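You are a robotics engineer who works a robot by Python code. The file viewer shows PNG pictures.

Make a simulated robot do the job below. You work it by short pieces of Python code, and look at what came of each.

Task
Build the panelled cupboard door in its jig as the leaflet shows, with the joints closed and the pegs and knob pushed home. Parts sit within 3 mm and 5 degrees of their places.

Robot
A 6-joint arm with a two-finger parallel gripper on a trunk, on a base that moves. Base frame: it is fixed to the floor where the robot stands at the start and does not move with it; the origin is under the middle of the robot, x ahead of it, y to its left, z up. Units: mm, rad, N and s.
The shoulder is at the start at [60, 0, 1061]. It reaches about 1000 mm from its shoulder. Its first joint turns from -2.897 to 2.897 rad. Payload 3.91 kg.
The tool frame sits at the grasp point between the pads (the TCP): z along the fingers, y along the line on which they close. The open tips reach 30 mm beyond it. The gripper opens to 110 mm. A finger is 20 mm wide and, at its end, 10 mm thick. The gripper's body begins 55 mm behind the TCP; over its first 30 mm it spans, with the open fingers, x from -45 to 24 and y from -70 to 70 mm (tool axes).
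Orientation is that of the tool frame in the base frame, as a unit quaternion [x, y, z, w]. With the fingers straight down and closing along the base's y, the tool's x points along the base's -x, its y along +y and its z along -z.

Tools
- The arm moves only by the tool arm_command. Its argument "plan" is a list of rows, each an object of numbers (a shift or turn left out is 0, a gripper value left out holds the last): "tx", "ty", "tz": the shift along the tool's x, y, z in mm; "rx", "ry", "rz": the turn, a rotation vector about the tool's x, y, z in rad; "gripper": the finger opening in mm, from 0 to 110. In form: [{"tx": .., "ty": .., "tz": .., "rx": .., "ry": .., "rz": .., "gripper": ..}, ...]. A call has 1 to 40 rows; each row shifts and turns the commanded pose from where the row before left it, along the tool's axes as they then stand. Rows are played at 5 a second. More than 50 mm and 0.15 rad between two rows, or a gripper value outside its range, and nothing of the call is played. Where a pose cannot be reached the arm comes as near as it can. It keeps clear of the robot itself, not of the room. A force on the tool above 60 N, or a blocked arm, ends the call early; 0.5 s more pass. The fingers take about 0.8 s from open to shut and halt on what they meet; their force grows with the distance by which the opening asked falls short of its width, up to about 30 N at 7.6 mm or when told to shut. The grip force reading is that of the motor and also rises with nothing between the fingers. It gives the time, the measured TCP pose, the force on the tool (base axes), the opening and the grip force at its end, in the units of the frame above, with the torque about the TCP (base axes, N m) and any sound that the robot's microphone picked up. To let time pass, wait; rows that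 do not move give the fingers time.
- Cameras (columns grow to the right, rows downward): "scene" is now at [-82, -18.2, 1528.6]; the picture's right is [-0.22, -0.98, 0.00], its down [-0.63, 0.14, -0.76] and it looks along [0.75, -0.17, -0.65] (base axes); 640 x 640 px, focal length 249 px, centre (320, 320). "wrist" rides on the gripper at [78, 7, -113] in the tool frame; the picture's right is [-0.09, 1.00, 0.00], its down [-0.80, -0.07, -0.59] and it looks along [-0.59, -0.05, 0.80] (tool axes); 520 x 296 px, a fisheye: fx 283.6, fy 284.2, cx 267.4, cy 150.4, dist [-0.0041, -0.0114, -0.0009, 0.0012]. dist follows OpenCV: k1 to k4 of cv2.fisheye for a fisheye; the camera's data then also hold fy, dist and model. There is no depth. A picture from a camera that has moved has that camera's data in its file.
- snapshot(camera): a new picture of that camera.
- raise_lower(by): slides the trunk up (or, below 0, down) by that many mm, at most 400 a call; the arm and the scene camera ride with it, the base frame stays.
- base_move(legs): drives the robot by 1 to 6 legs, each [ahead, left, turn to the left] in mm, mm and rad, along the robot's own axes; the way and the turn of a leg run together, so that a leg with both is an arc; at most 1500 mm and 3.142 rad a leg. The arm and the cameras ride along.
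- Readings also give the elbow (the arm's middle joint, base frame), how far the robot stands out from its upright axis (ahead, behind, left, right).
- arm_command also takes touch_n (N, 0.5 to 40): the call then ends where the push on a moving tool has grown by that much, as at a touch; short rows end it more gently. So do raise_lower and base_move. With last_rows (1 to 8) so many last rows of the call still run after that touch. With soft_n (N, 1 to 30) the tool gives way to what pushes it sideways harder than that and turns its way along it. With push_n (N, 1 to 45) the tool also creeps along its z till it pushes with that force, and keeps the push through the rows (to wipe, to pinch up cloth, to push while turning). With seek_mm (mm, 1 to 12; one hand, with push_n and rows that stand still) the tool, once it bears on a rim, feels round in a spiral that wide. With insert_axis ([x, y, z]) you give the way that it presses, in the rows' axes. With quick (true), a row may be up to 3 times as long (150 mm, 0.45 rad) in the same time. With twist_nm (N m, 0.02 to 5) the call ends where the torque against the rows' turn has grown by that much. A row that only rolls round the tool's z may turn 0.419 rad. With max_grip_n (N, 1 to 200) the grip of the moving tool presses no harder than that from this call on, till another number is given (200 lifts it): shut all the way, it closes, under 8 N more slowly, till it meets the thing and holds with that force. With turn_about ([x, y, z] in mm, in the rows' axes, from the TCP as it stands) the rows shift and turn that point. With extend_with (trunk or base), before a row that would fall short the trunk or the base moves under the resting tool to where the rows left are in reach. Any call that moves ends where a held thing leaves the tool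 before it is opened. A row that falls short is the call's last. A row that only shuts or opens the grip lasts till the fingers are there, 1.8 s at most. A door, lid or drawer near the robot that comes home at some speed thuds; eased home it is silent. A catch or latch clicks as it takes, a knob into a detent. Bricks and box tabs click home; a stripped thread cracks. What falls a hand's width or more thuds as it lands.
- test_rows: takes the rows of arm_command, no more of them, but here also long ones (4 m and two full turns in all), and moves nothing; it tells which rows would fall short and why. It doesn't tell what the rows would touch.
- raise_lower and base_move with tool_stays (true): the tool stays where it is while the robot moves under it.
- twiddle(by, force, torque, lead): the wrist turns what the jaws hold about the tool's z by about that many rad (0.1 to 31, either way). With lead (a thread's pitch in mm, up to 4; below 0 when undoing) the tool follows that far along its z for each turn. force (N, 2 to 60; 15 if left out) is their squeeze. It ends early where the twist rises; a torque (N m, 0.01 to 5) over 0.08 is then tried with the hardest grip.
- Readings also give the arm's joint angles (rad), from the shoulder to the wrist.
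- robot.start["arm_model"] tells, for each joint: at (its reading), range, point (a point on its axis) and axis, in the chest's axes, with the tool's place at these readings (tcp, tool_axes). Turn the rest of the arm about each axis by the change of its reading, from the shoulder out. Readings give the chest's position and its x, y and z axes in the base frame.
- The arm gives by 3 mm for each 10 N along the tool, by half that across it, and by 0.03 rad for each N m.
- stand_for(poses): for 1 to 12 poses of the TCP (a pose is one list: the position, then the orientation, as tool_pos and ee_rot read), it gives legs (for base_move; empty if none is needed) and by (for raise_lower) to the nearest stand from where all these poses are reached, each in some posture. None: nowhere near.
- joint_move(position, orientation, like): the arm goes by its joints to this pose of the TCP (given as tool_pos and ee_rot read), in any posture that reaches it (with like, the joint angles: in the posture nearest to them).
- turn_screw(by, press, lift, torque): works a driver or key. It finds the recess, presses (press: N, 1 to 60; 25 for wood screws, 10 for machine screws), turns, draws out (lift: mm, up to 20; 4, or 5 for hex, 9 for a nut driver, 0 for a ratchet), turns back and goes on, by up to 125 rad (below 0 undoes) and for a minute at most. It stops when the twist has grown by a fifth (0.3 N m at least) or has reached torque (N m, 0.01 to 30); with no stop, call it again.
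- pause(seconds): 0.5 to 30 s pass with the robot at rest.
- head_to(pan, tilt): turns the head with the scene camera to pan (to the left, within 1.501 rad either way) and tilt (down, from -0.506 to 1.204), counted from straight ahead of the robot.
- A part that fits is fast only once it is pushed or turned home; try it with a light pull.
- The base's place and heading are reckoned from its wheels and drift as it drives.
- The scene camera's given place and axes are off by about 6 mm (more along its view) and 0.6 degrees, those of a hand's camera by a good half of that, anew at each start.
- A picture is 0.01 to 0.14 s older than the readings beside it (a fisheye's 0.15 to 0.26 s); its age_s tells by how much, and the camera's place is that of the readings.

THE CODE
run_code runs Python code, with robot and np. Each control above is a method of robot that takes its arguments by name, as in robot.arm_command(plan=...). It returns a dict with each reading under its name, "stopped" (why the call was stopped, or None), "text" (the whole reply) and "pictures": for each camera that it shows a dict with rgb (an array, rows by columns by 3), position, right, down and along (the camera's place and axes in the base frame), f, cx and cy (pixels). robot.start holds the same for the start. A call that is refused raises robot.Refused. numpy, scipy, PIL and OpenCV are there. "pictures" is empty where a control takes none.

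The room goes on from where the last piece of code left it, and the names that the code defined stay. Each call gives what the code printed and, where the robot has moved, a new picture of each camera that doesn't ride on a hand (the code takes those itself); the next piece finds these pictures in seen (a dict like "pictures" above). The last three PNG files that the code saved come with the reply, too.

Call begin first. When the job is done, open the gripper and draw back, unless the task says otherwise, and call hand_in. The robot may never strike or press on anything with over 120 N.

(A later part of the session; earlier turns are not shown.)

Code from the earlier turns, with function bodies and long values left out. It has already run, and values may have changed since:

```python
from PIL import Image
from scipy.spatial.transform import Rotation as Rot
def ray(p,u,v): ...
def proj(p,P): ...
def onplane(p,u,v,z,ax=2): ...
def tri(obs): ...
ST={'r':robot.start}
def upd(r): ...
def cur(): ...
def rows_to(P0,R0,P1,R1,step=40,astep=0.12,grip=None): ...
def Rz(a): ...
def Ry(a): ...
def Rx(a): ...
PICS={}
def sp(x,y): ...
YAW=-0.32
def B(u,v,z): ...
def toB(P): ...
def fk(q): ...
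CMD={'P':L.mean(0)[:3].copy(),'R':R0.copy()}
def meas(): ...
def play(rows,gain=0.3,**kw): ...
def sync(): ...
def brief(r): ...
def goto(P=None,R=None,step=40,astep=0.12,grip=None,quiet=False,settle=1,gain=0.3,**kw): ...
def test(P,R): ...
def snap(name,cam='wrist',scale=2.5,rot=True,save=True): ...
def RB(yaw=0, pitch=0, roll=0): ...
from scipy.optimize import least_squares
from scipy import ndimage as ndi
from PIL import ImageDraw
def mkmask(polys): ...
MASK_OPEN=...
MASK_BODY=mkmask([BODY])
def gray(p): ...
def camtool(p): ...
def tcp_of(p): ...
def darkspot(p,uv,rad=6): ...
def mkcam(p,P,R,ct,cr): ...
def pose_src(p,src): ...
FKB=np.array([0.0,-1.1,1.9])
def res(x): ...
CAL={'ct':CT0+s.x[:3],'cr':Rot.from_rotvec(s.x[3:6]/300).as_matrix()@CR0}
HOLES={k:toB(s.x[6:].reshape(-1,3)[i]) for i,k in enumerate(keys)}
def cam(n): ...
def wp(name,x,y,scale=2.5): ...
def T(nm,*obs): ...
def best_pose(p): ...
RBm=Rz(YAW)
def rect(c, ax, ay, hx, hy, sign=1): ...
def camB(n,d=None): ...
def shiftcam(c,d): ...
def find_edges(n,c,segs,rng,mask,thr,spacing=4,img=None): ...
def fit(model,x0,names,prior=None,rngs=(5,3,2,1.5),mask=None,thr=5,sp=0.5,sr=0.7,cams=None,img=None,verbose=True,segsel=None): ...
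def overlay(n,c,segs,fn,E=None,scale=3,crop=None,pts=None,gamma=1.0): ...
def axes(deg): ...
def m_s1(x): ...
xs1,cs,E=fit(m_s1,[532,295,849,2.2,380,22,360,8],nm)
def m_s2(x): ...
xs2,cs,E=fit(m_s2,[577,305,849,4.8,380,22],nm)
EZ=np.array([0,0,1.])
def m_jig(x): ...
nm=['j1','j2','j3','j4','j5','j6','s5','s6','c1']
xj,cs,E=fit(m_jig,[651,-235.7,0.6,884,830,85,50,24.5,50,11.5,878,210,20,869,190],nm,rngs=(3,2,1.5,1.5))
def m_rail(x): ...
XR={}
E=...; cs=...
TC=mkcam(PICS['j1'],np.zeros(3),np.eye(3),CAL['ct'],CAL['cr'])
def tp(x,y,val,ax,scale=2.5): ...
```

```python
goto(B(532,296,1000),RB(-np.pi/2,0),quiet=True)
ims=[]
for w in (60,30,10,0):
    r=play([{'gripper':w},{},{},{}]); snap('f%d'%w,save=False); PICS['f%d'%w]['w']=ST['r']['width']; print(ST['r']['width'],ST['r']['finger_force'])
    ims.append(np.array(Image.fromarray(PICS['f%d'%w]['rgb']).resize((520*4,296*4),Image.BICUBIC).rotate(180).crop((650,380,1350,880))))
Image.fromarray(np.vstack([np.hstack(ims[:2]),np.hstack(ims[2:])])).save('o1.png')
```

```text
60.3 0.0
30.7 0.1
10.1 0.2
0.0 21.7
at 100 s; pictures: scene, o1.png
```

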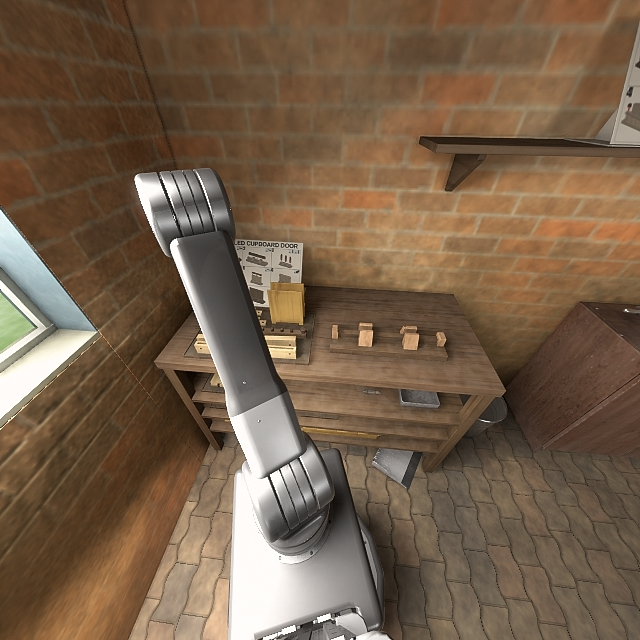

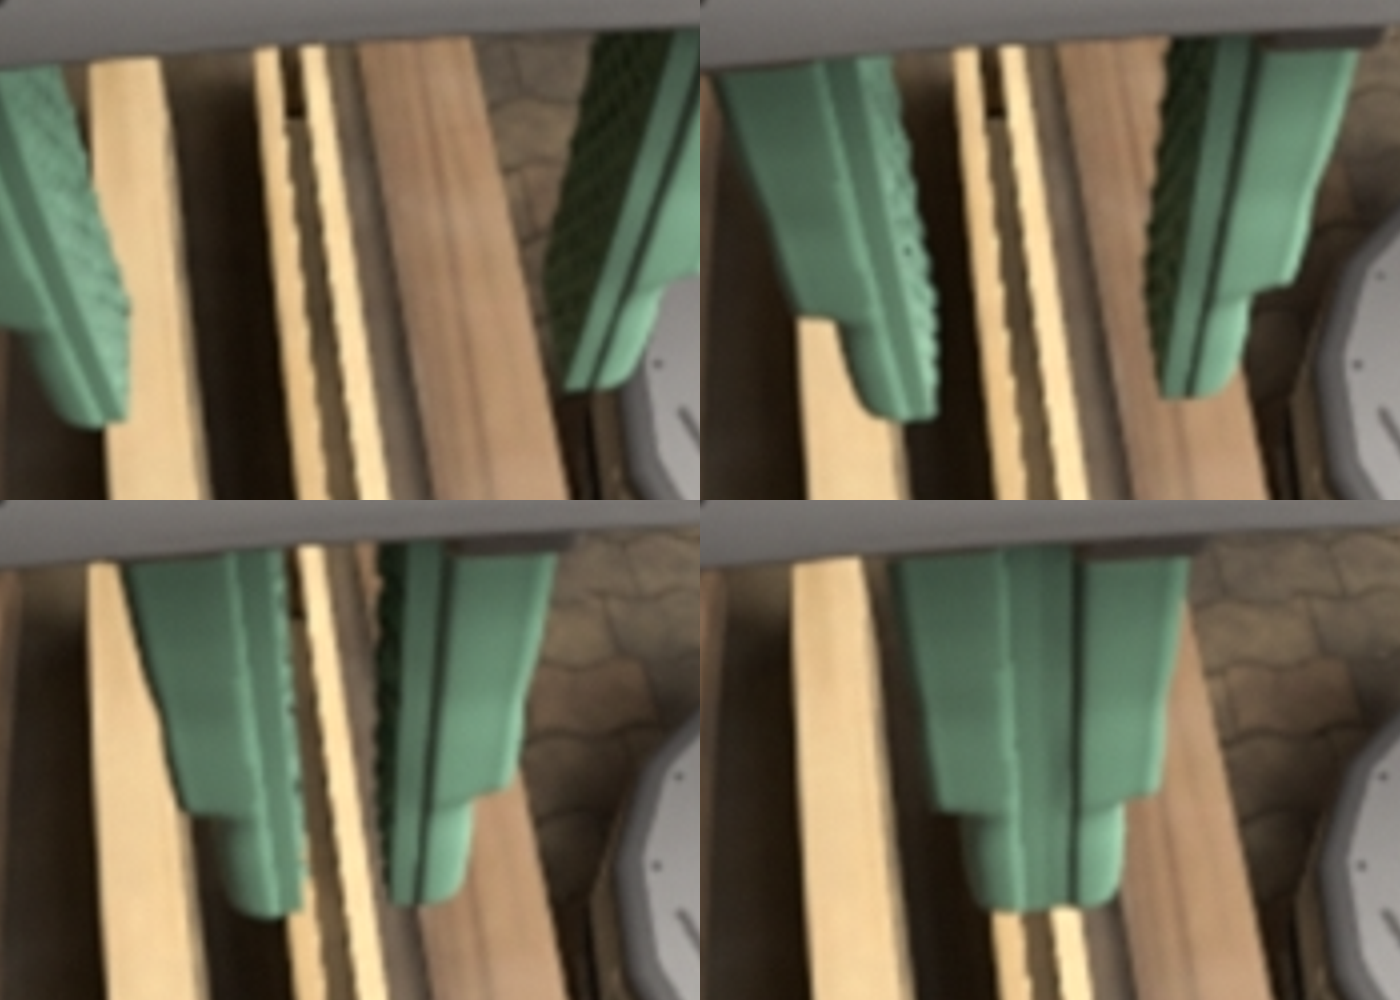

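```python
def q4(x,y): return (520-(650+x)/4-0.5,296-(380+y)/4-0.5)
for nmq,x,y in [('f0 tip L groove',316,390),('f0 tip R groove',374,390),('f0 top L',289,65),('f0 top R',378,65),('f0 step L',238,308),('f0 step R',461,290),('f30 L',237,415),('f30 R',464,397),('f60 L',127,419),('f60 R',566,390),('f10 L',302,408),('f10 R',391,402)]:
    print(nmq,onplane(TC,*q4(x,y),9.5,0))
```

```text
f0 tip L groove [ 9.5    5.354 21.53 ]
f0 tip R groove [ 9.5   -2.411 22.857]
f0 top L [  9.5     6.044 -40.77 ]
f0 top R [  9.5    -1.835 -40.024]
f0 step L [ 9.5   13.818 -0.764]
f0 step R [  9.5   -12.282  -1.049]
f30 L [ 9.5   16.423 27.406]
f30 R [  9.5   -15.015  27.361]
f60 L [ 9.5   31.634 26.578]
f60 R [  9.5   -29.73   28.274]
f10 L [ 9.5    7.423 26.64 ]
f10 R [ 9.5   -4.822 26.938]
at 100 s; pictures: none, as the robot has not moved
```

```python
def refine(P,R=None,n=2,tol=0.5):
    # settle on a pose, correcting by the averaged readings
    for i in range(n):
        goto(P,R,quiet=True,gain=0)
        m=meas(); Pm=(m[0]+(m[2]-FKB))/2
        e=Pm-np.array(P)
        Re=Rot.from_matrix(m[1]@CMD['R'].T).as_rotvec()
        CMD['P']=CMD['P']+0.6*e; CMD['R']=Rot.from_rotvec(0.6*Re).as_matrix()@CMD['R']
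        if np.linalg.norm(e)<tol: break
    print('err B',toB(e).round(2),'rot mrad',(toB(Re)*1000).round(1))
Rg=RB(-np.pi/2+np.radians(xs1[3]))
goto(B(xs1[0],xs1[1],895),Rg,grip=31,quiet=True)
refine(B(xs1[0],xs1[1],895),Rg,3)
snap('g1',save=False); overlay('g1',camB('g1'),m_s1(xs1),'o1.png')
r=goto(B(xs1[0],xs1[1],848),Rg,step=15,touch_n=6)
snap('g2')
```

```text
err B [ 0.99  0.48 -0.45] rot mrad [-2.3 -3.3  1.8]
t 105.8 B [532.8 295.4 847.1] cmd [532.2 295.9 847.7] F_B [1.1 0.3 0.2] T [-0.02  0.03  0.01] w 31.0 gf 0.0 stop None
at 106 s; pictures: scene, o1.png, g2.png
```

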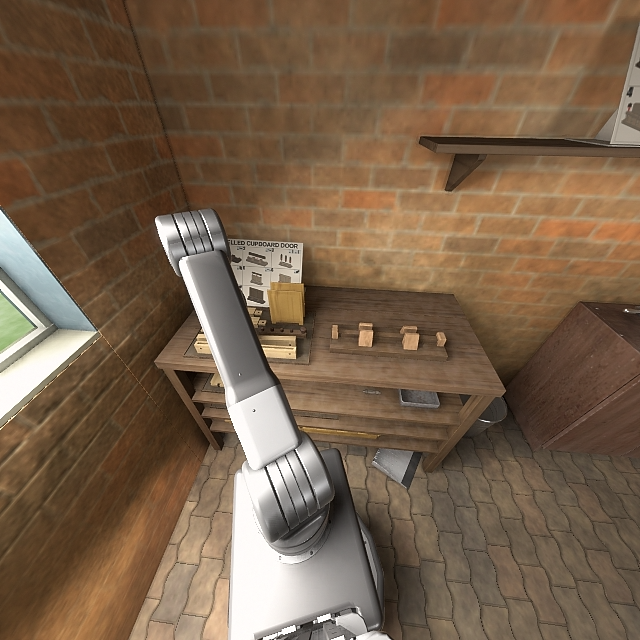

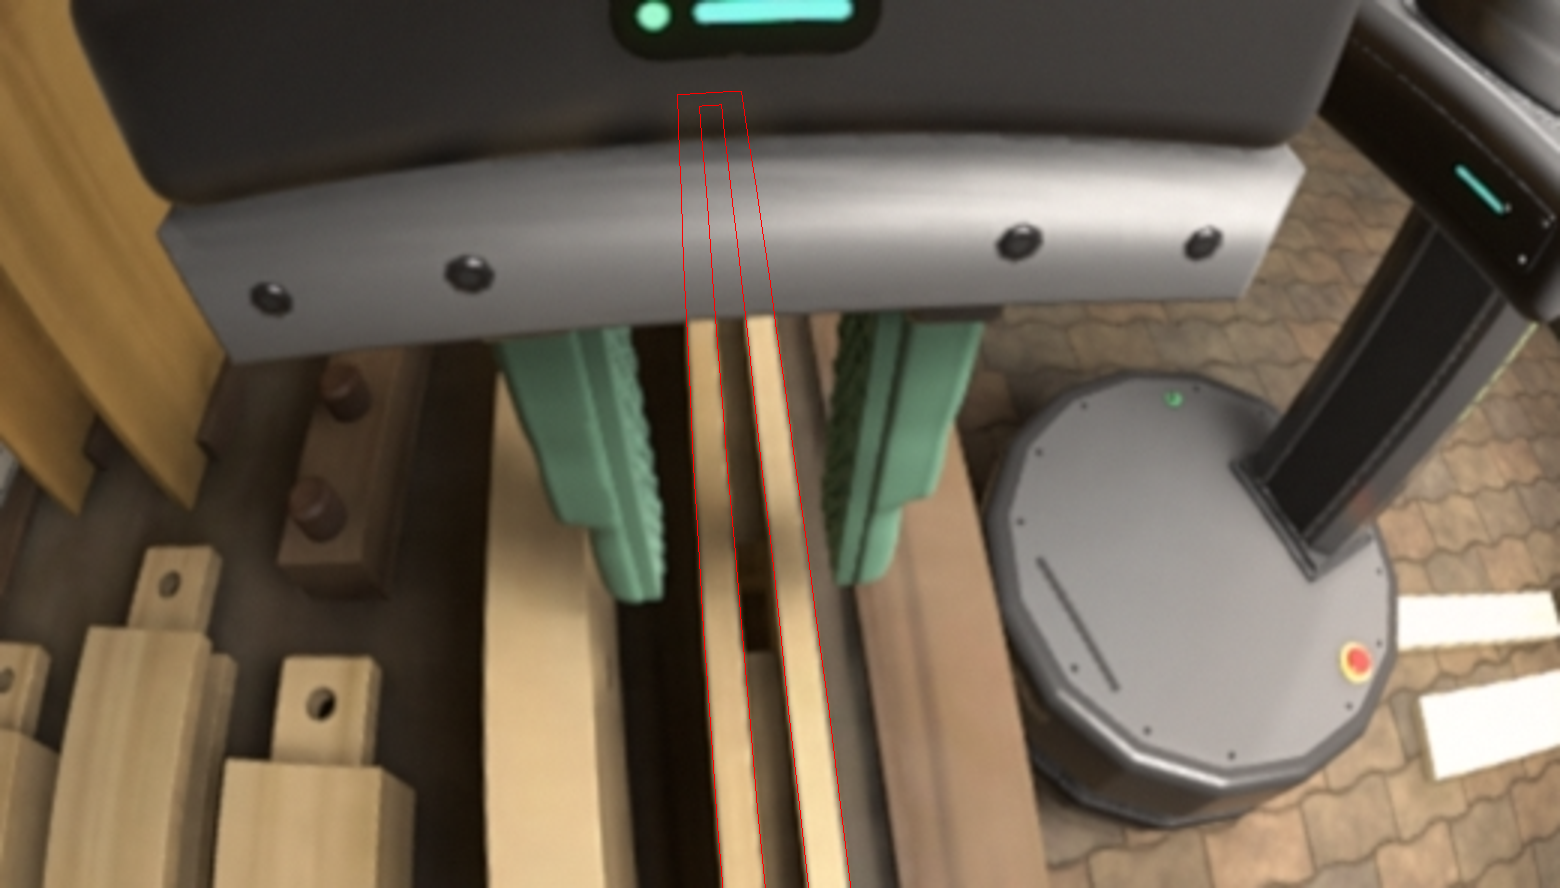

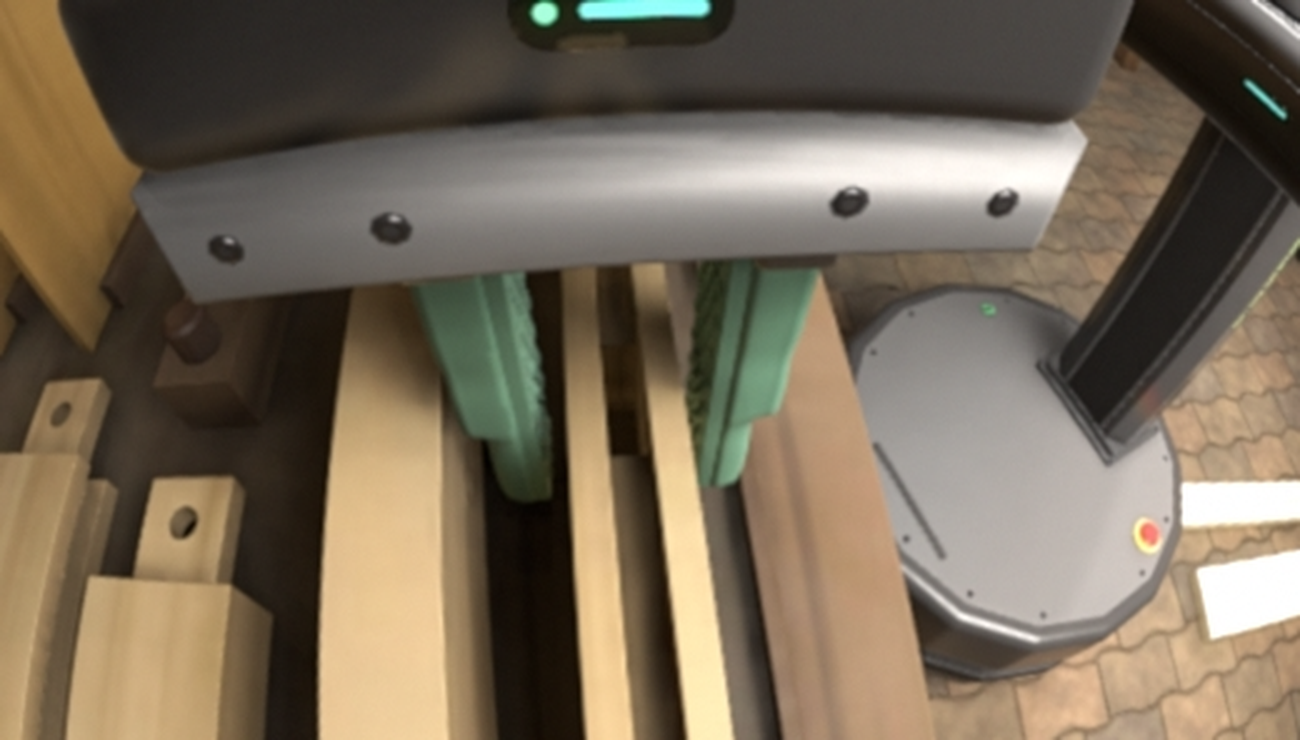

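```python
goto(toB(CMD['P'])@RBm.T+B(-1.5,0,0),quiet=True)
r=play([{'gripper':0},{},{},{}]); brief(r)
snap('g3',save=False)
Pg=best_pose(PICS['g3']); print(toB(Pg[0]))
goto(CMD['P']+[0,0,20],step=10,settle=3)
goto(CMD['P']+[0,0,70],step=25,settle=3)
snap('g4')
```

```text
t 108.2 B [531.6 295.2 847.7] cmd [530.6 295.4 847.5] F_B [-1.   0.3  0.9] T [ 0.21 -0.03  0.11] w 21.7 gf 30.3 stop None
    ['meanF_B [0.09 0.27 0.24]']
[530.757 295.691 847.371]
t 109.8 B [531.7 295.6 867.6] cmd [531.  295.4 867.5] F_B [ 0.7 -0.5 -1.8] T [0.02 0.01 0.03] w 21.7 gf 30.0 stop None
    ['meanF_B [ 0.03 -0.04 -1.2 ]']
t 111.1 B [531.6 295.4 937.4] cmd [531.1 295.4 937.5] F_B [ 0.1  0.3 -1.5] T [ 0.01 -0.01  0.  ] w 21.7 gf 29.6 stop None
    ['meanF_B [-0.42  0.16 -1.47]']
at 112 s; pictures: scene, g4.png
```

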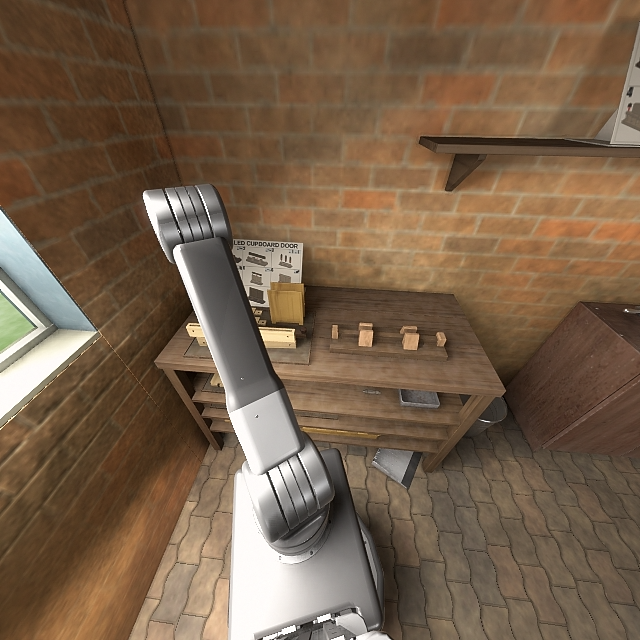

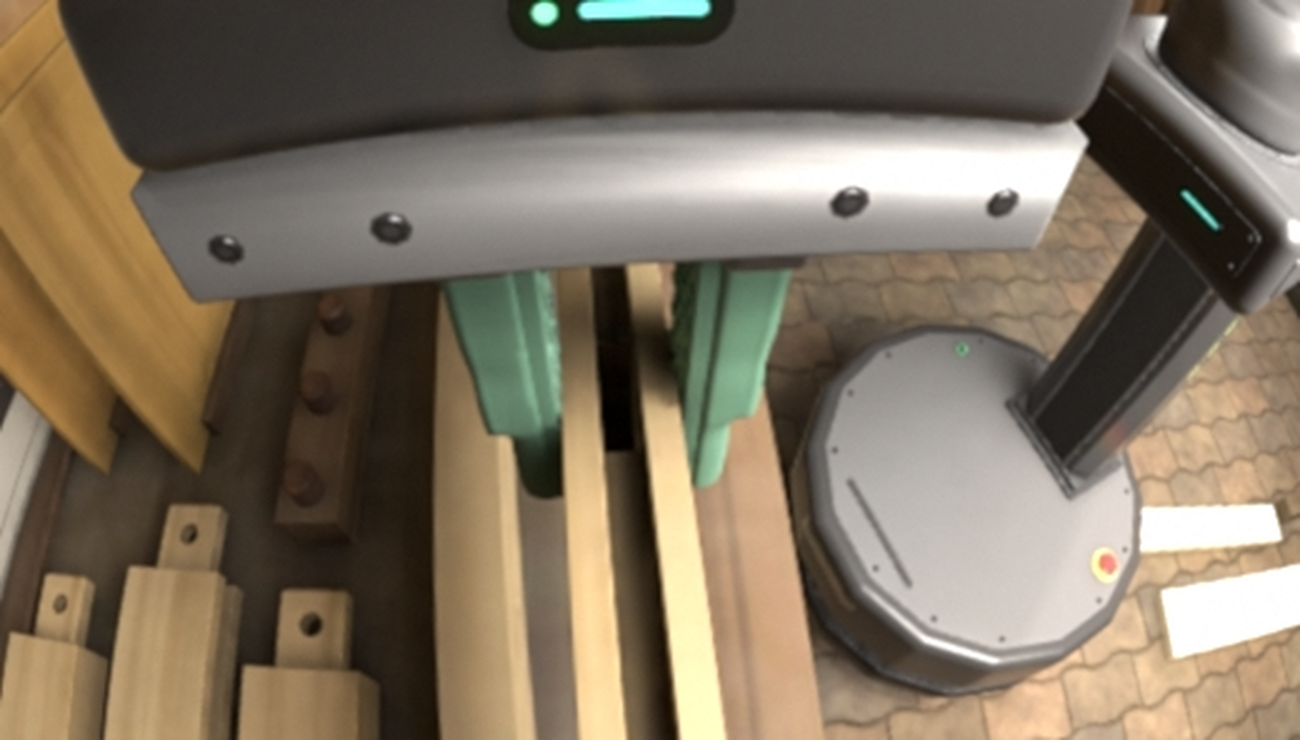

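```python
TCc={k:TC[k] for k in('f','fy','cx','cy','dist','model','position','right','down','along')}
def m_hand(x):
    y,z,a,b,Th,gw=x; ex=np.array([1,np.radians(a),np.radians(b)]); ey=np.array([0,1.,0]); c=np.array([0,y,z]); S=[]
    for s in(1,-1):
        S.append((c+s*Th/2*ey+25*ex,c+s*Th/2*ey+65*ex,-s*ey,1))
        S.append((c+s*gw/2*ey-25*ex,c+s*gw/2*ey+65*ex,s*ey,1))
    return S
x,cs,E=fit(m_hand,[0.8,-3.8,0,0,22.4,7.8],['g4'],prior=[3,0.3,2,0.2,1,1],cams={'g4':TCc},mask=MASK_BODY,sp=0.01,sr=0.01,rngs=(3,2,1.5))
x,cs,E=fit(m_hand,[0.8,-3.8,0,0,22.4,7.8],['g3'],prior=[3,0.3,2,0.2,1,1],cams={'g3':TCc},mask=MASK_BODY,sp=0.01,sr=0.01,rngs=(3,2,1.5))
Rj=RB(-np.pi/2+np.radians(xj[2]))
goto(B(560,-200,950),Rj,step=30,quiet=True)
goto(B(xj[0]-0.6,xj[1]-0.45,935),Rj,step=25,quiet=True)
refine(B(xj[0]-0.6,xj[1]-0.45,930),Rj,3)
snap('g5',save=False); overlay('g5',camB('g5'),m_jig(xj),'o1.png')
```

```text
x [ 1.22 -3.79  0.33 -0.02 21.72  7.76] 
sd [0.05 0.3  0.06 0.2  0.1  0.07] n 126 med 0.16 D [0. 0. 0. 0. 0. 0.]
x [ 1.25 -3.79  0.36 -0.   21.88  7.81] 
sd [0.05 0.3  0.06 0.2  0.1  0.07] n 123 med 0.22 D [0. 0. 0. 0. 0. 0.]
err B [-0.26  0.55  0.11] rot mrad [ 0.2  7.2 -1.2]
at 120 s; pictures: scene, o1.png
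```

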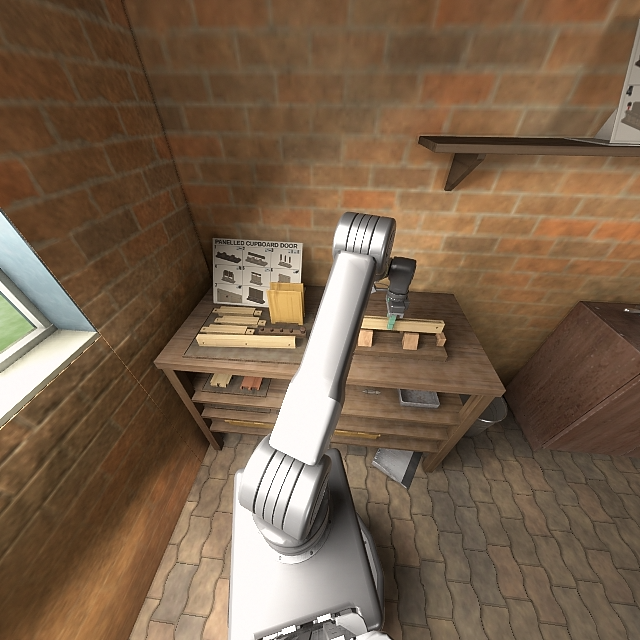

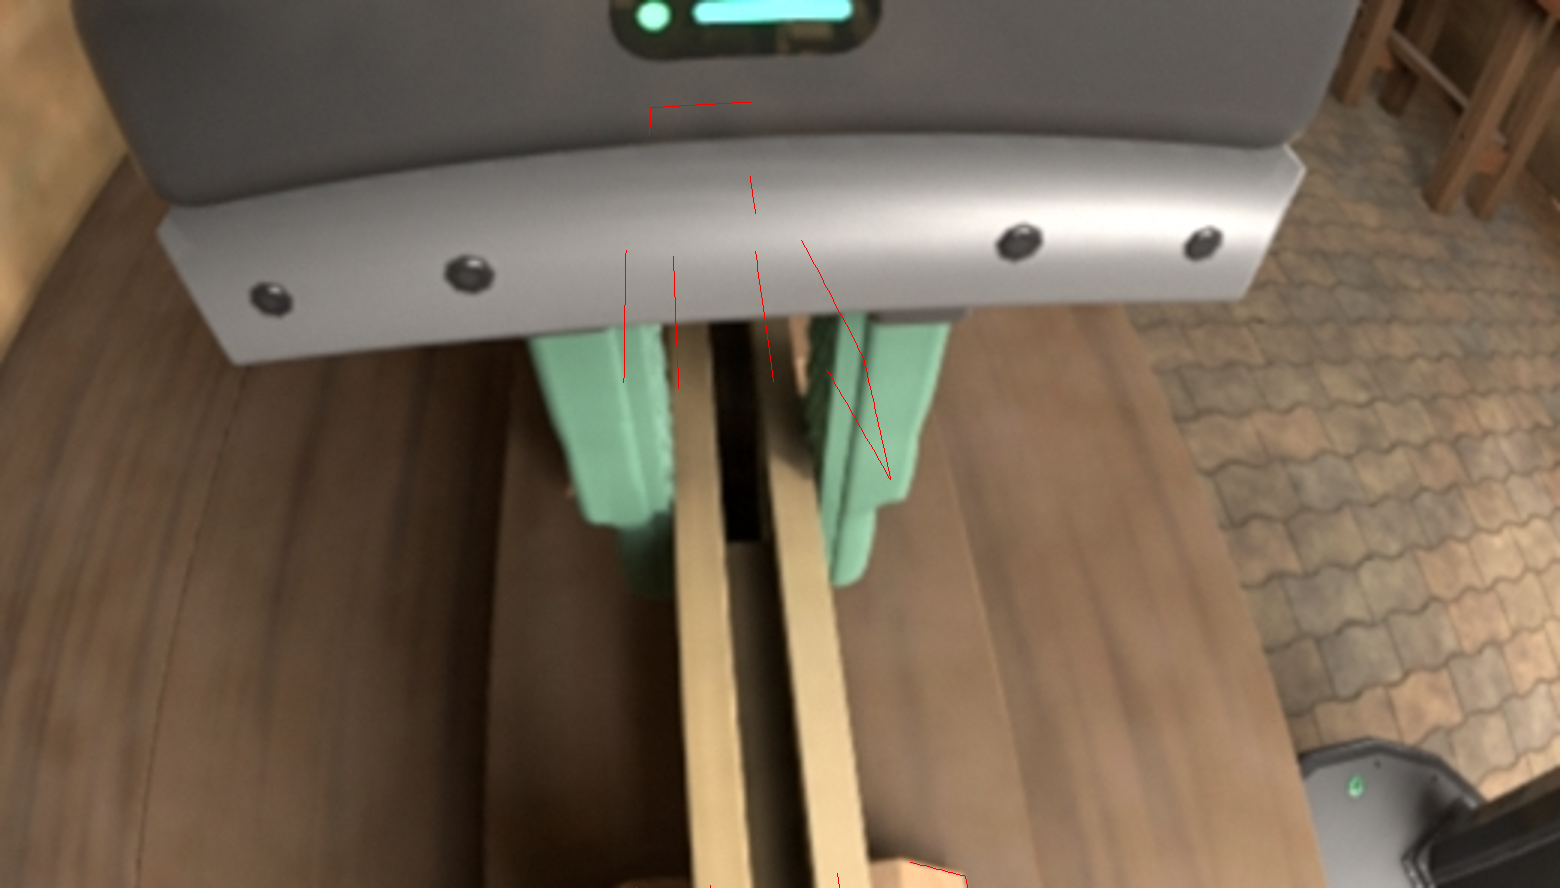

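```python
Rj=RB(-np.pi/2+np.radians(xj[2]+0.2))
U0,V0=xj[0]-1.0,xj[1]-0.45
refine(B(U0,V0,926),Rj,2)
for z in (915,905,895,888,880):
    r=goto(B(U0,V0,z),Rj,step=3,touch_n=6,settle=2)
    if r['stopped']: break
```

```text
err B [ 0.54  0.42 -0.44] rot mrad [-4.4  0.7  5.3]
t 122.2 B [ 650.  -236.9  915.7] cmd [ 649.5 -235.4  915. ] F_B [ 3.1  0.4 -1. ] T [ 0.06 -0.09 -0.01] w 21.7 gf 29.9 stop None
    ['meanF_B [ 2.69 -0.02 -1.1 ]']
t 123.6 B [ 650.5 -235.8  904.7] cmd [ 649.8 -235.6  904.9] F_B [ 0.7  0.4 -2.1] T [ 0.03 -0.01  0.01] w 21.7 gf 29.9 stop None
    ['meanF_B [ 1.35  0.18 -2.01]']
t 125.0 B [ 649.2 -234.7  895.8] cmd [ 649.5 -235.4  895. ] F_B [ 2.8 -0.   1.8] T [ 0.21  0.03 -0.02] w 21.7 gf 29.6 stop None
    ['meanF_B [ 2.35 -0.43  1.94]']
t 126.1 B [ 649.5 -234.9  895.8] cmd [ 649.5 -234.9  895.8] F_B [0.9 1.9 0.4] T [ 0.1  -0.01  0.01] w 21.7 gf 30.0 stop stopped in row 3: the force on the tool changed by as much as was asked; the commanded pose now lies on the row's line, as far along as the tool got
    ["stopped in row 3: the force on the tool changed by as much as was asked; the commanded pose now lies on the row's line, as far along as the tool got"]
at 126 s; pictures: scene
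```

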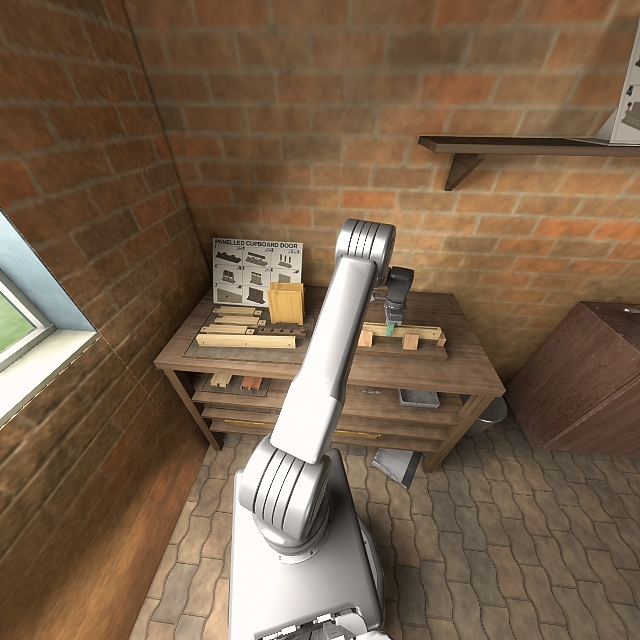

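```python
def m_bed(x):
    eu,ev=axes(xj[2]); c=np.array([xj[0],xj[1],x[1]])
    return [(c+x[0]*eu+a*ev,c+x[0]*eu+b*ev,-eu,1) for a,b in[(-50,50),(120,180),(-180,-120)]]
for z0 in (843,855):
    x,cs,E=fit(m_bed,[11,z0],['j1','j2','j3','j4','j5','j6','c1','s6'],rngs=(6,3,2),thr=2)
overlay('j1',cs['j1'],m_bed(x),'o1.png',E['j1'])
snap('g6')
```

```text
x [ 11.33 852.19] 
sd [0.31 0.85] n 189 med 0.16 D [0.37 0.   0.19 0.07 0.24 0.24]
x [ 11.33 852.21] 
sd [0.31 0.85] n 189 med 0.15 D [0.37 0.   0.19 0.07 0.24 0.24]
at 127 s; pictures: scene, o1.png, g6.png
```

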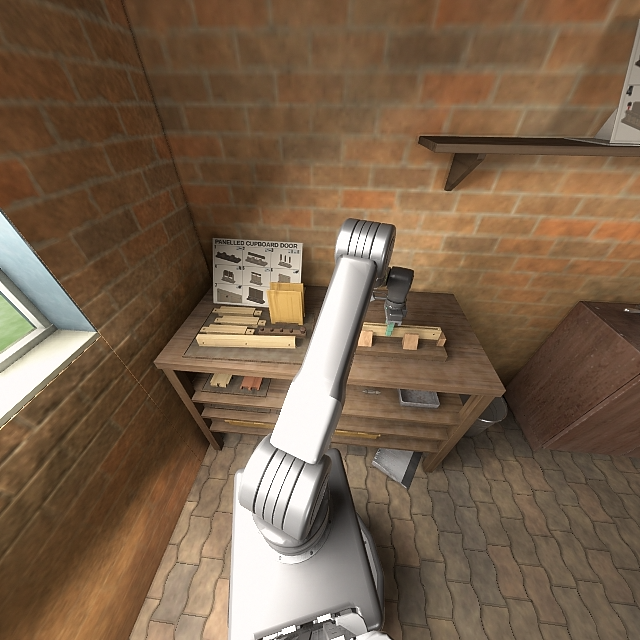

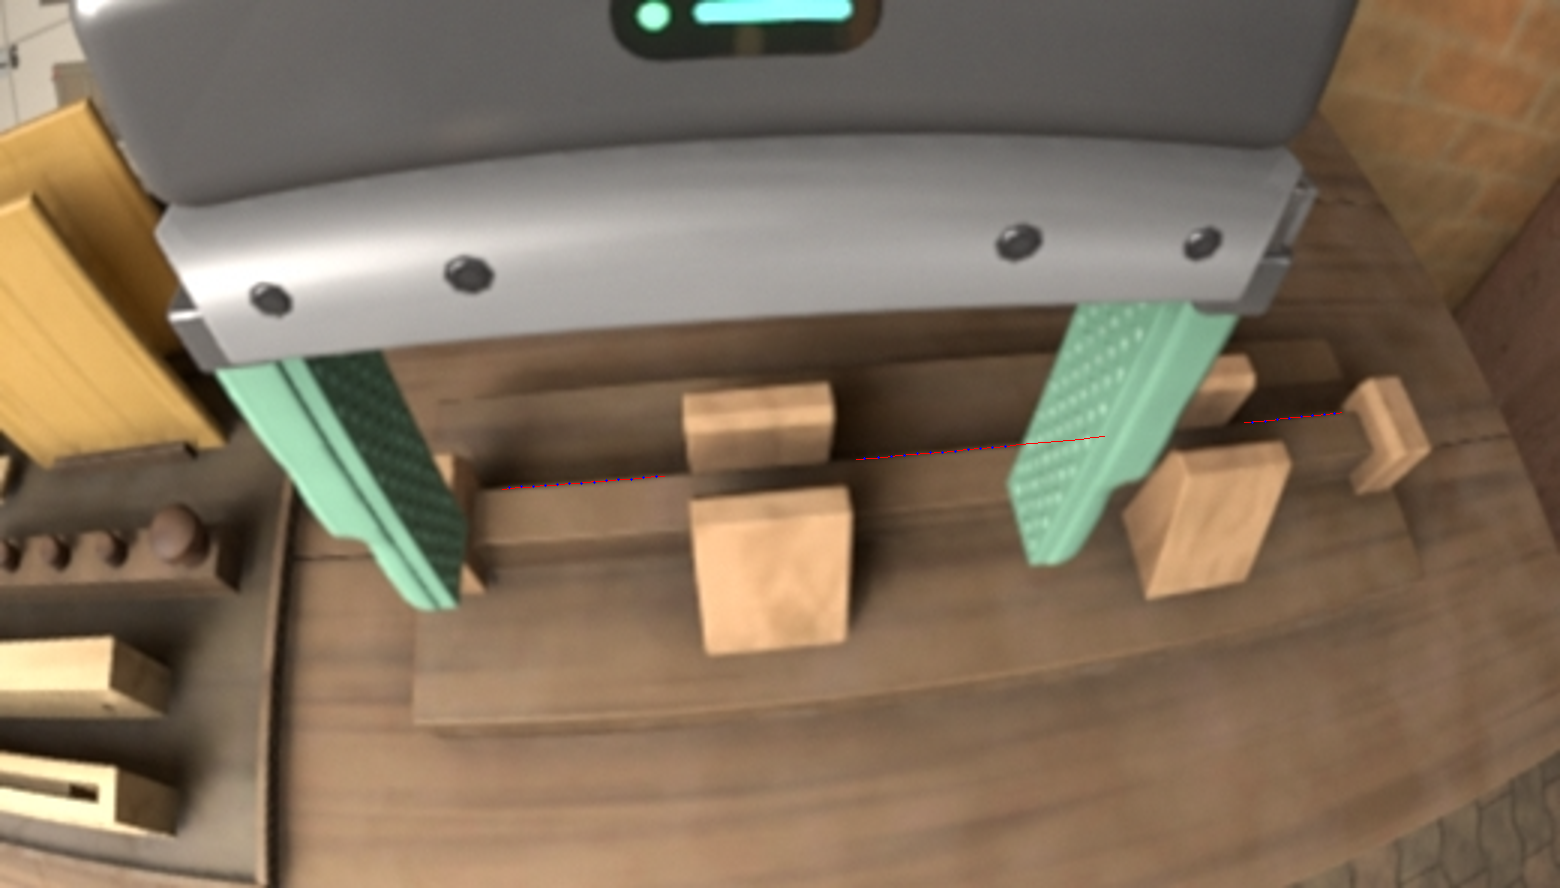

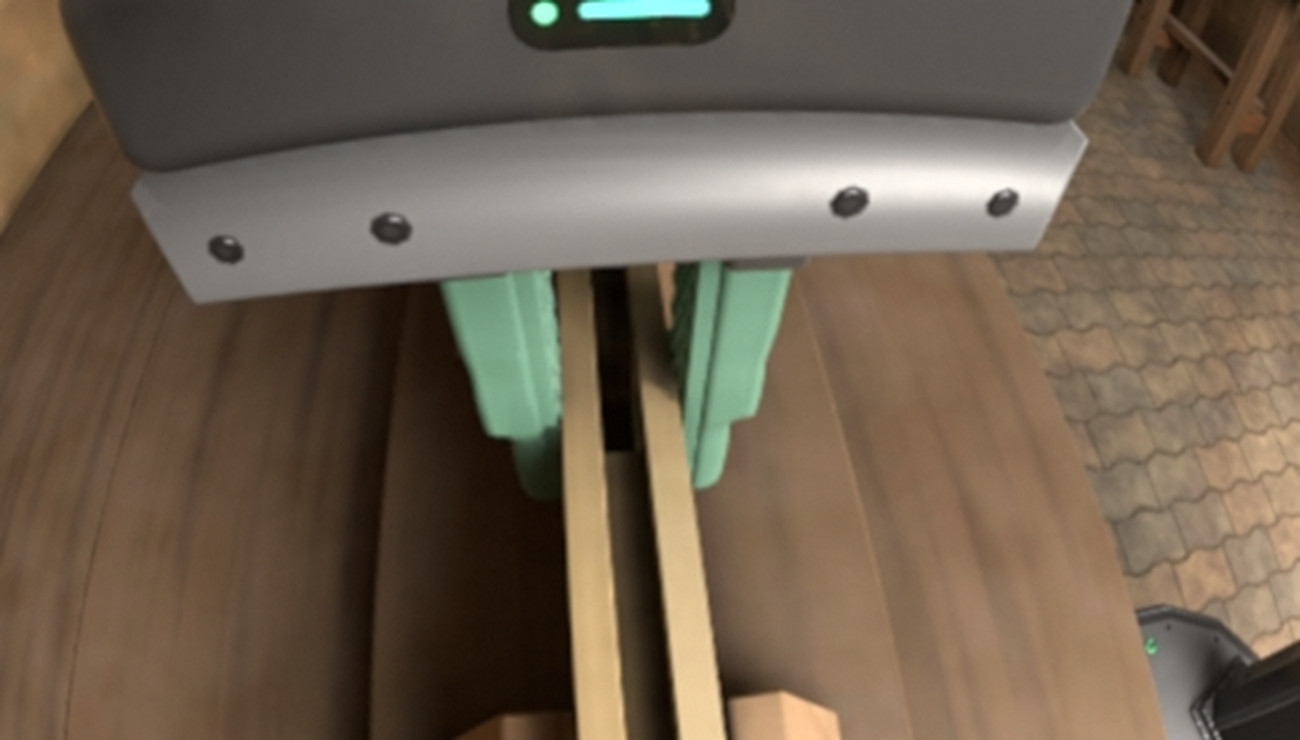

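```python
for i in range(7):
    r=play([{'tz':1.0},{},{}],gain=0); brief(r)
    if r['mean force'][2]>14: break
```

```text
t 127.3 B [ 649.2 -234.9  895.8] cmd [ 649.5 -234.9  894.8] F_B [ 3.4 -0.4  3.4] T [0.15 0.02 0.02] w 21.7 gf 30.6 stop None
    ['meanF_B [ 3.03 -0.71  2.06]']
t 128.0 B [ 649.2 -234.9  895.8] cmd [ 649.5 -234.9  893.8] F_B [3.  0.2 2.6] T [0.18 0.04 0.04] w 21.7 gf 29.7 stop None
    ['meanF_B [ 3.12 -0.56  2.34]']
t 128.7 B [ 649.2 -234.9  895.9] cmd [ 649.5 -234.9  892.8] F_B [ 6.  -3.2  4.4] T [ 0.22  0.05 -0.02] w 21.7 gf 29.9 stop None
    ['meanF_B [ 5.73 -2.18  4.14]']
t 129.4 B [ 649.1 -234.8  895.9] cmd [ 649.5 -234.9  891.8] F_B [ 5.3 -2.9  6. ] T [ 0.23 -0.01  0.01] w 21.7 gf 30.2 stop None
    ['meanF_B [ 6.03 -2.92  5.29]']
t 130.1 B [ 649.1 -234.8  895.8] cmd [ 649.5 -234.9  890.8] F_B [ 2.2 -2.4  7.3] T [0.28 0.04 0.01] w 21.7 gf 30.4 stop None
    ['meanF_B [ 2.7  -3.16  8.26]']
t 130.8 B [ 649.1 -234.8  895.8] cmd [ 649.5 -234.9  889.8] F_B [ 1.3 -3.5 10.6] T [ 0.24  0.07 -0.05] w 21.7 gf 30.5 stop None
    ['meanF_B [ 1.74 -2.27  9.78]']
t 131.5 B [ 649.2 -234.8  895.8] cmd [ 649.5 -234.9  888.8] F_B [ 0.9  0.6 11.8] T [ 0.19  0.13 -0.03] w 21.7 gf 30.1 stop None
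    ['meanF_B [ 0.61  0.01 12.63]']
at 132 s; pictures: scene
```

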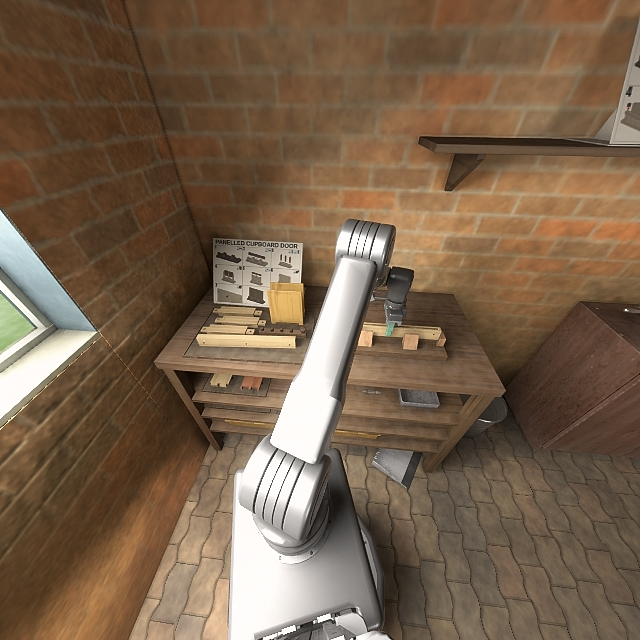

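```python
for i in range(3):
    r=play([{'tz':2.0},{},{}],gain=0); brief(r)
r=play([{'tz':-6},{'tz':-6},{},{}],gain=0); brief(r)
r=play([{'gripper':40},{},{},{}],gain=0); brief(r)
goto(CMD['P']+[0,0,60],step=20)
goto(B(650,-235,1010),RB(-np.pi/2,0.15),grip=110,quiet=True); snap('k1',save=False)
goto(B(650,-370,1010),RB(-np.pi/2,0.15),quiet=True); snap('k2',save=False)
goto(B(650,-80,1010),RB(-np.pi/2,0.15),quiet=True); snap('k3',save=False)
goto(B(590,-110,990),RB(0,0.1),quiet=True); snap('k4',save=False)
goto(B(590,-235,1020),RB(0,0.1),quiet=True); snap('k5',save=False)
goto(B(590,-360,990),RB(0,0.1),quiet=True); snap('k6',save=False)
goto(B(530,-330,950),RB(0,-0.35),quiet=True); snap('k7')
goto(B(530,-140,950),RB(0,-0.35),quiet=True); snap('k8')
nm=['k%d'%i for i in range(1,9)]
xd,cs,E=fit(m_s1,[650.5,-235,899,0.6,378.2,22.7,360.3,7.6],nm,prior=[20,20,20,20,0.3,1,0.3,1])
overlay('k5',cs['k5'],m_s1(xd),'o1.png',E['k5'])
```

```text
t 132.2 B [ 649.1 -234.8  895.8] cmd [ 649.5 -234.9  886.8] F_B [ 0.7  1.  16. ] T [ 0.2   0.12 -0.02] w 21.7 gf 30.4 stop None
    ['meanF_B [ 0.72  1.48 16.45]']
t 132.9 B [ 649.1 -234.8  895.8] cmd [ 649.5 -234.9  884.8] F_B [ 0.7  1.  22.7] T [ 0.22  0.16 -0.05] w 21.7 gf 30.0 stop None
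    ['meanF_B [ 0.86  1.16 21.75]']
t 133.6 B [ 649.1 -234.8  895.7] cmd [ 649.5 -234.9  882.8] F_B [ 1.1  2.  26. ] T [ 0.2   0.14 -0.04] w 21.8 gf 30.3 stop None
    ['meanF_B [ 0.05  1.48 26.34]']
t 134.5 B [ 649.3 -234.9  895.7] cmd [ 649.5 -234.9  894.8] F_B [-1.5  1.8  3.3] T [0.18 0.01 0.02] w 21.7 gf 29.7 stop None
    ['meanF_B [-1.21  2.47  2.7 ]']
t 136.3 B [ 651.5 -236.9  896.8] cmd [ 649.5 -234.9  894.8] F_B [ 0.2  0.3 -0.1] T [-0.02  0.03 -0.03] w 39.8 gf 0.1 stop None
    ['meanF_B [-0.13  0.21 -0.57]']
t 137.6 B [ 649.  -235.5  956. ] cmd [ 649.3 -235.1  955.2] F_B [-0.7  0.3 -0.1] T [ 0.01 -0.02  0.04] w 39.8 gf 0.1 stop None
x [ 650.24 -235.84  899.43    0.61  378.38   22.51  360.4     7.61] 
sd [0.22 0.24 0.31 0.03 0.24 0.11 0.25 0.08] n 732 med 0.22 D [0.7  0.58 0.44 0.43 0.32 0.7 ]
at 155 s; pictures: scene, k7.png, k8.png, o1.png
```

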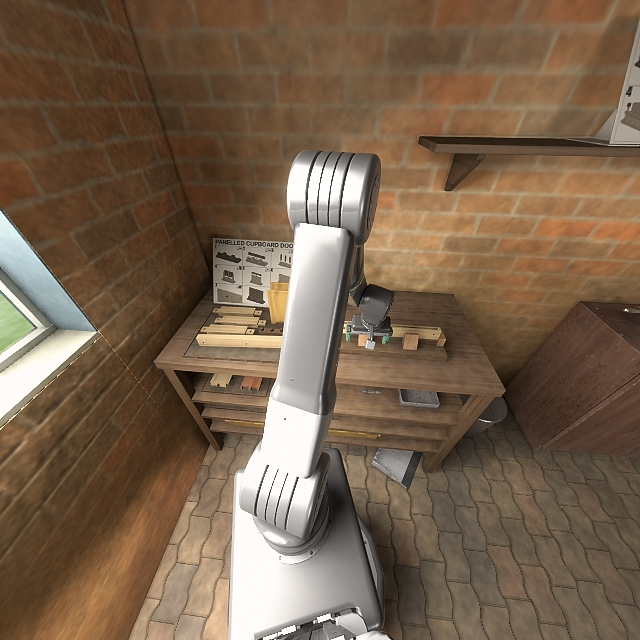

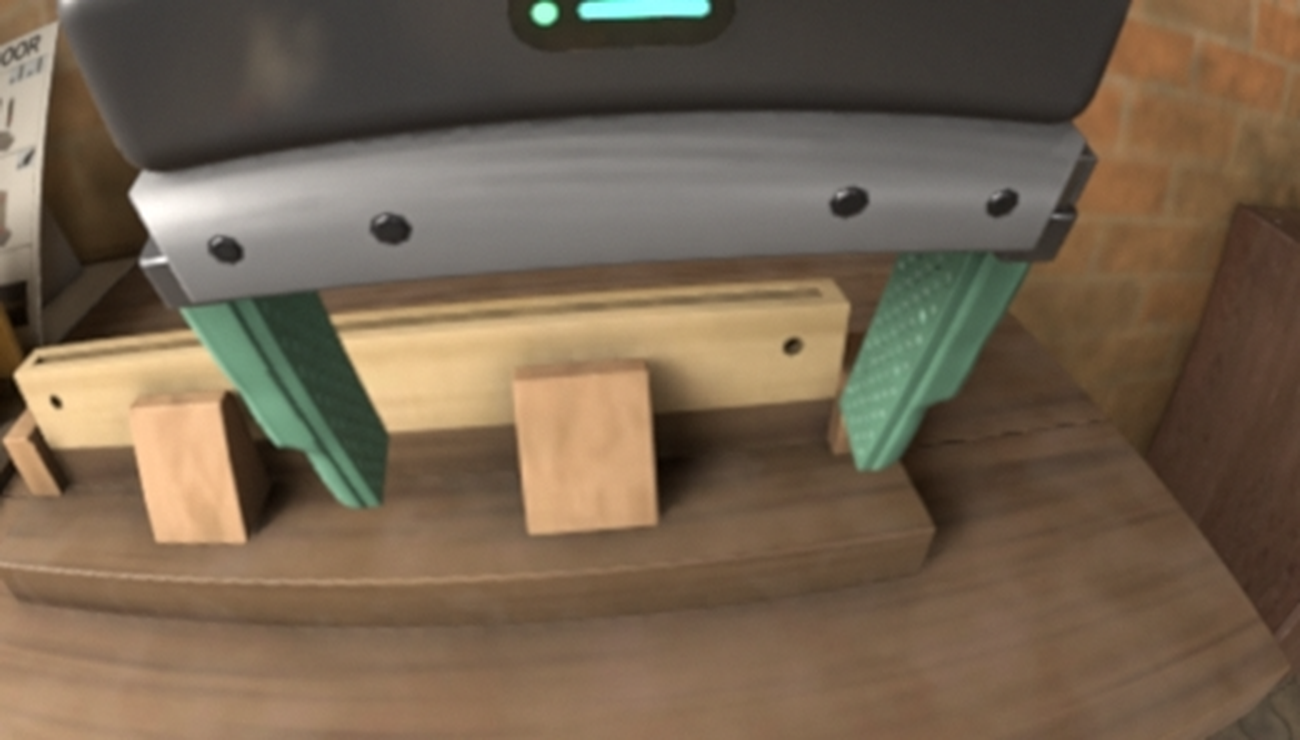

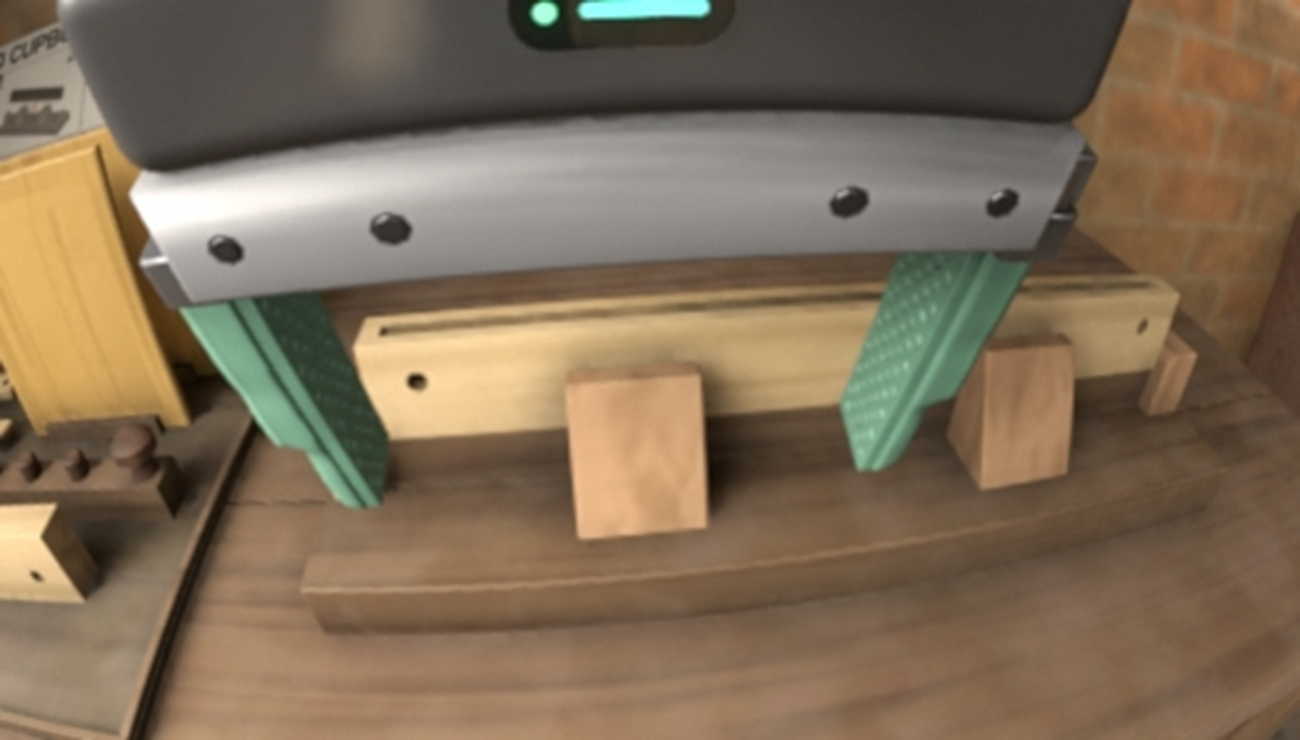

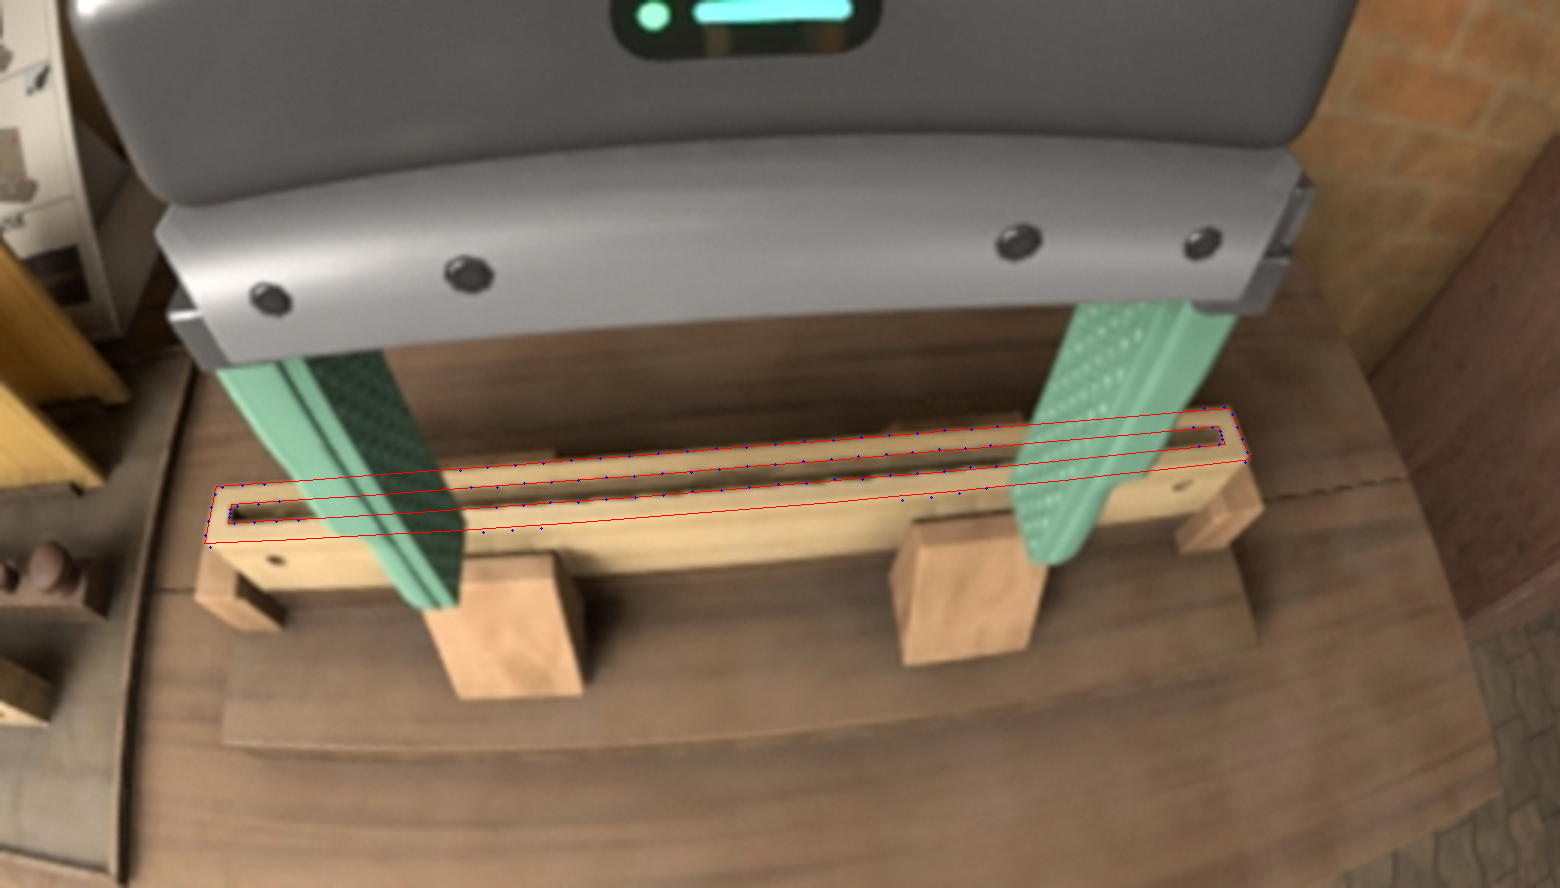

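```python
DU,DV=axes(xd[3]); DC=np.array([xd[0],xd[1],xd[2]])   # door frame: origin = middle of the lower member's top face
def Dp(a,b,c): return DC+a*DU+b*DV+c*EZ
def toD(P): d=np.array(P)-DC; return np.array([d@DU,d@DV,d[2]])
def circ(c,e1,e2,r,sign,n=8):
    S=[]
    for i in range(n):
        a=2*np.pi*(i+0.5)/n; rad=np.cos(a)*e1+np.sin(a)*e2; tg=-np.sin(a)*e1+np.cos(a)*e2
        S.append((c+r*rad-0.15*r*tg,c+r*rad+0.15*r*tg,-rad,sign))
    return S
def m_front(x):
    h,sl,v1,z1,v2,z2,r=x; S=[]
    for a,b in[(-180,-125),(-45,45),(125,180)]: S.append((Dp(-11,a,-h+sl*a/1000),Dp(-11,b,-h+sl*b/1000),EZ,1))
    return S+circ(Dp(-11,v1,z1),DV,EZ,r,-1)+circ(Dp(-11,v2,z2),DV,EZ,r,-1)
x,cs2,E=fit(m_front,[45,0,167,-18,-167,-18,3.3],['k7','k8'],cams=cs,sp=0.1,sr=0.1,rngs=(3,2,1.5))
overlay('k8',cs2['k8'],m_front(x),'o1.png',E['k8'],scale=6,crop=(300,250,900,550))
def m_s1t(x):
    return [(a+EZ*x[8]/1000*((a-DC)@DV),b+EZ*x[8]/1000*((b-DC)@DV),c,d) for a,b,c,d in m_s1(x[:8])]
_=fit(m_s1t,np.r_[xd,0],nm,prior=[20,20,20,20,0.3,1,0.3,1,20])
```

```text
x [  44.38    0.16  166.91  -17.39 -167.19  -17.47    3.7 ] 
sd [0.14 0.9  0.21 0.21 0.2  0.19 0.09] n 153 med 0.18 D [0.03 0.05 0.   0.   0.   0.03]
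x [ 650.26 -235.81  899.38    0.59  378.52   22.51  360.5     7.62   -0.43] 
sd [0.22 0.25 0.31 0.04 0.24 0.11 0.25 0.08 0.9 ] n 732 med 0.22 D [0.71 0.55 0.43 0.54 0.33 0.71]
at 155 s; pictures: o1.png
```

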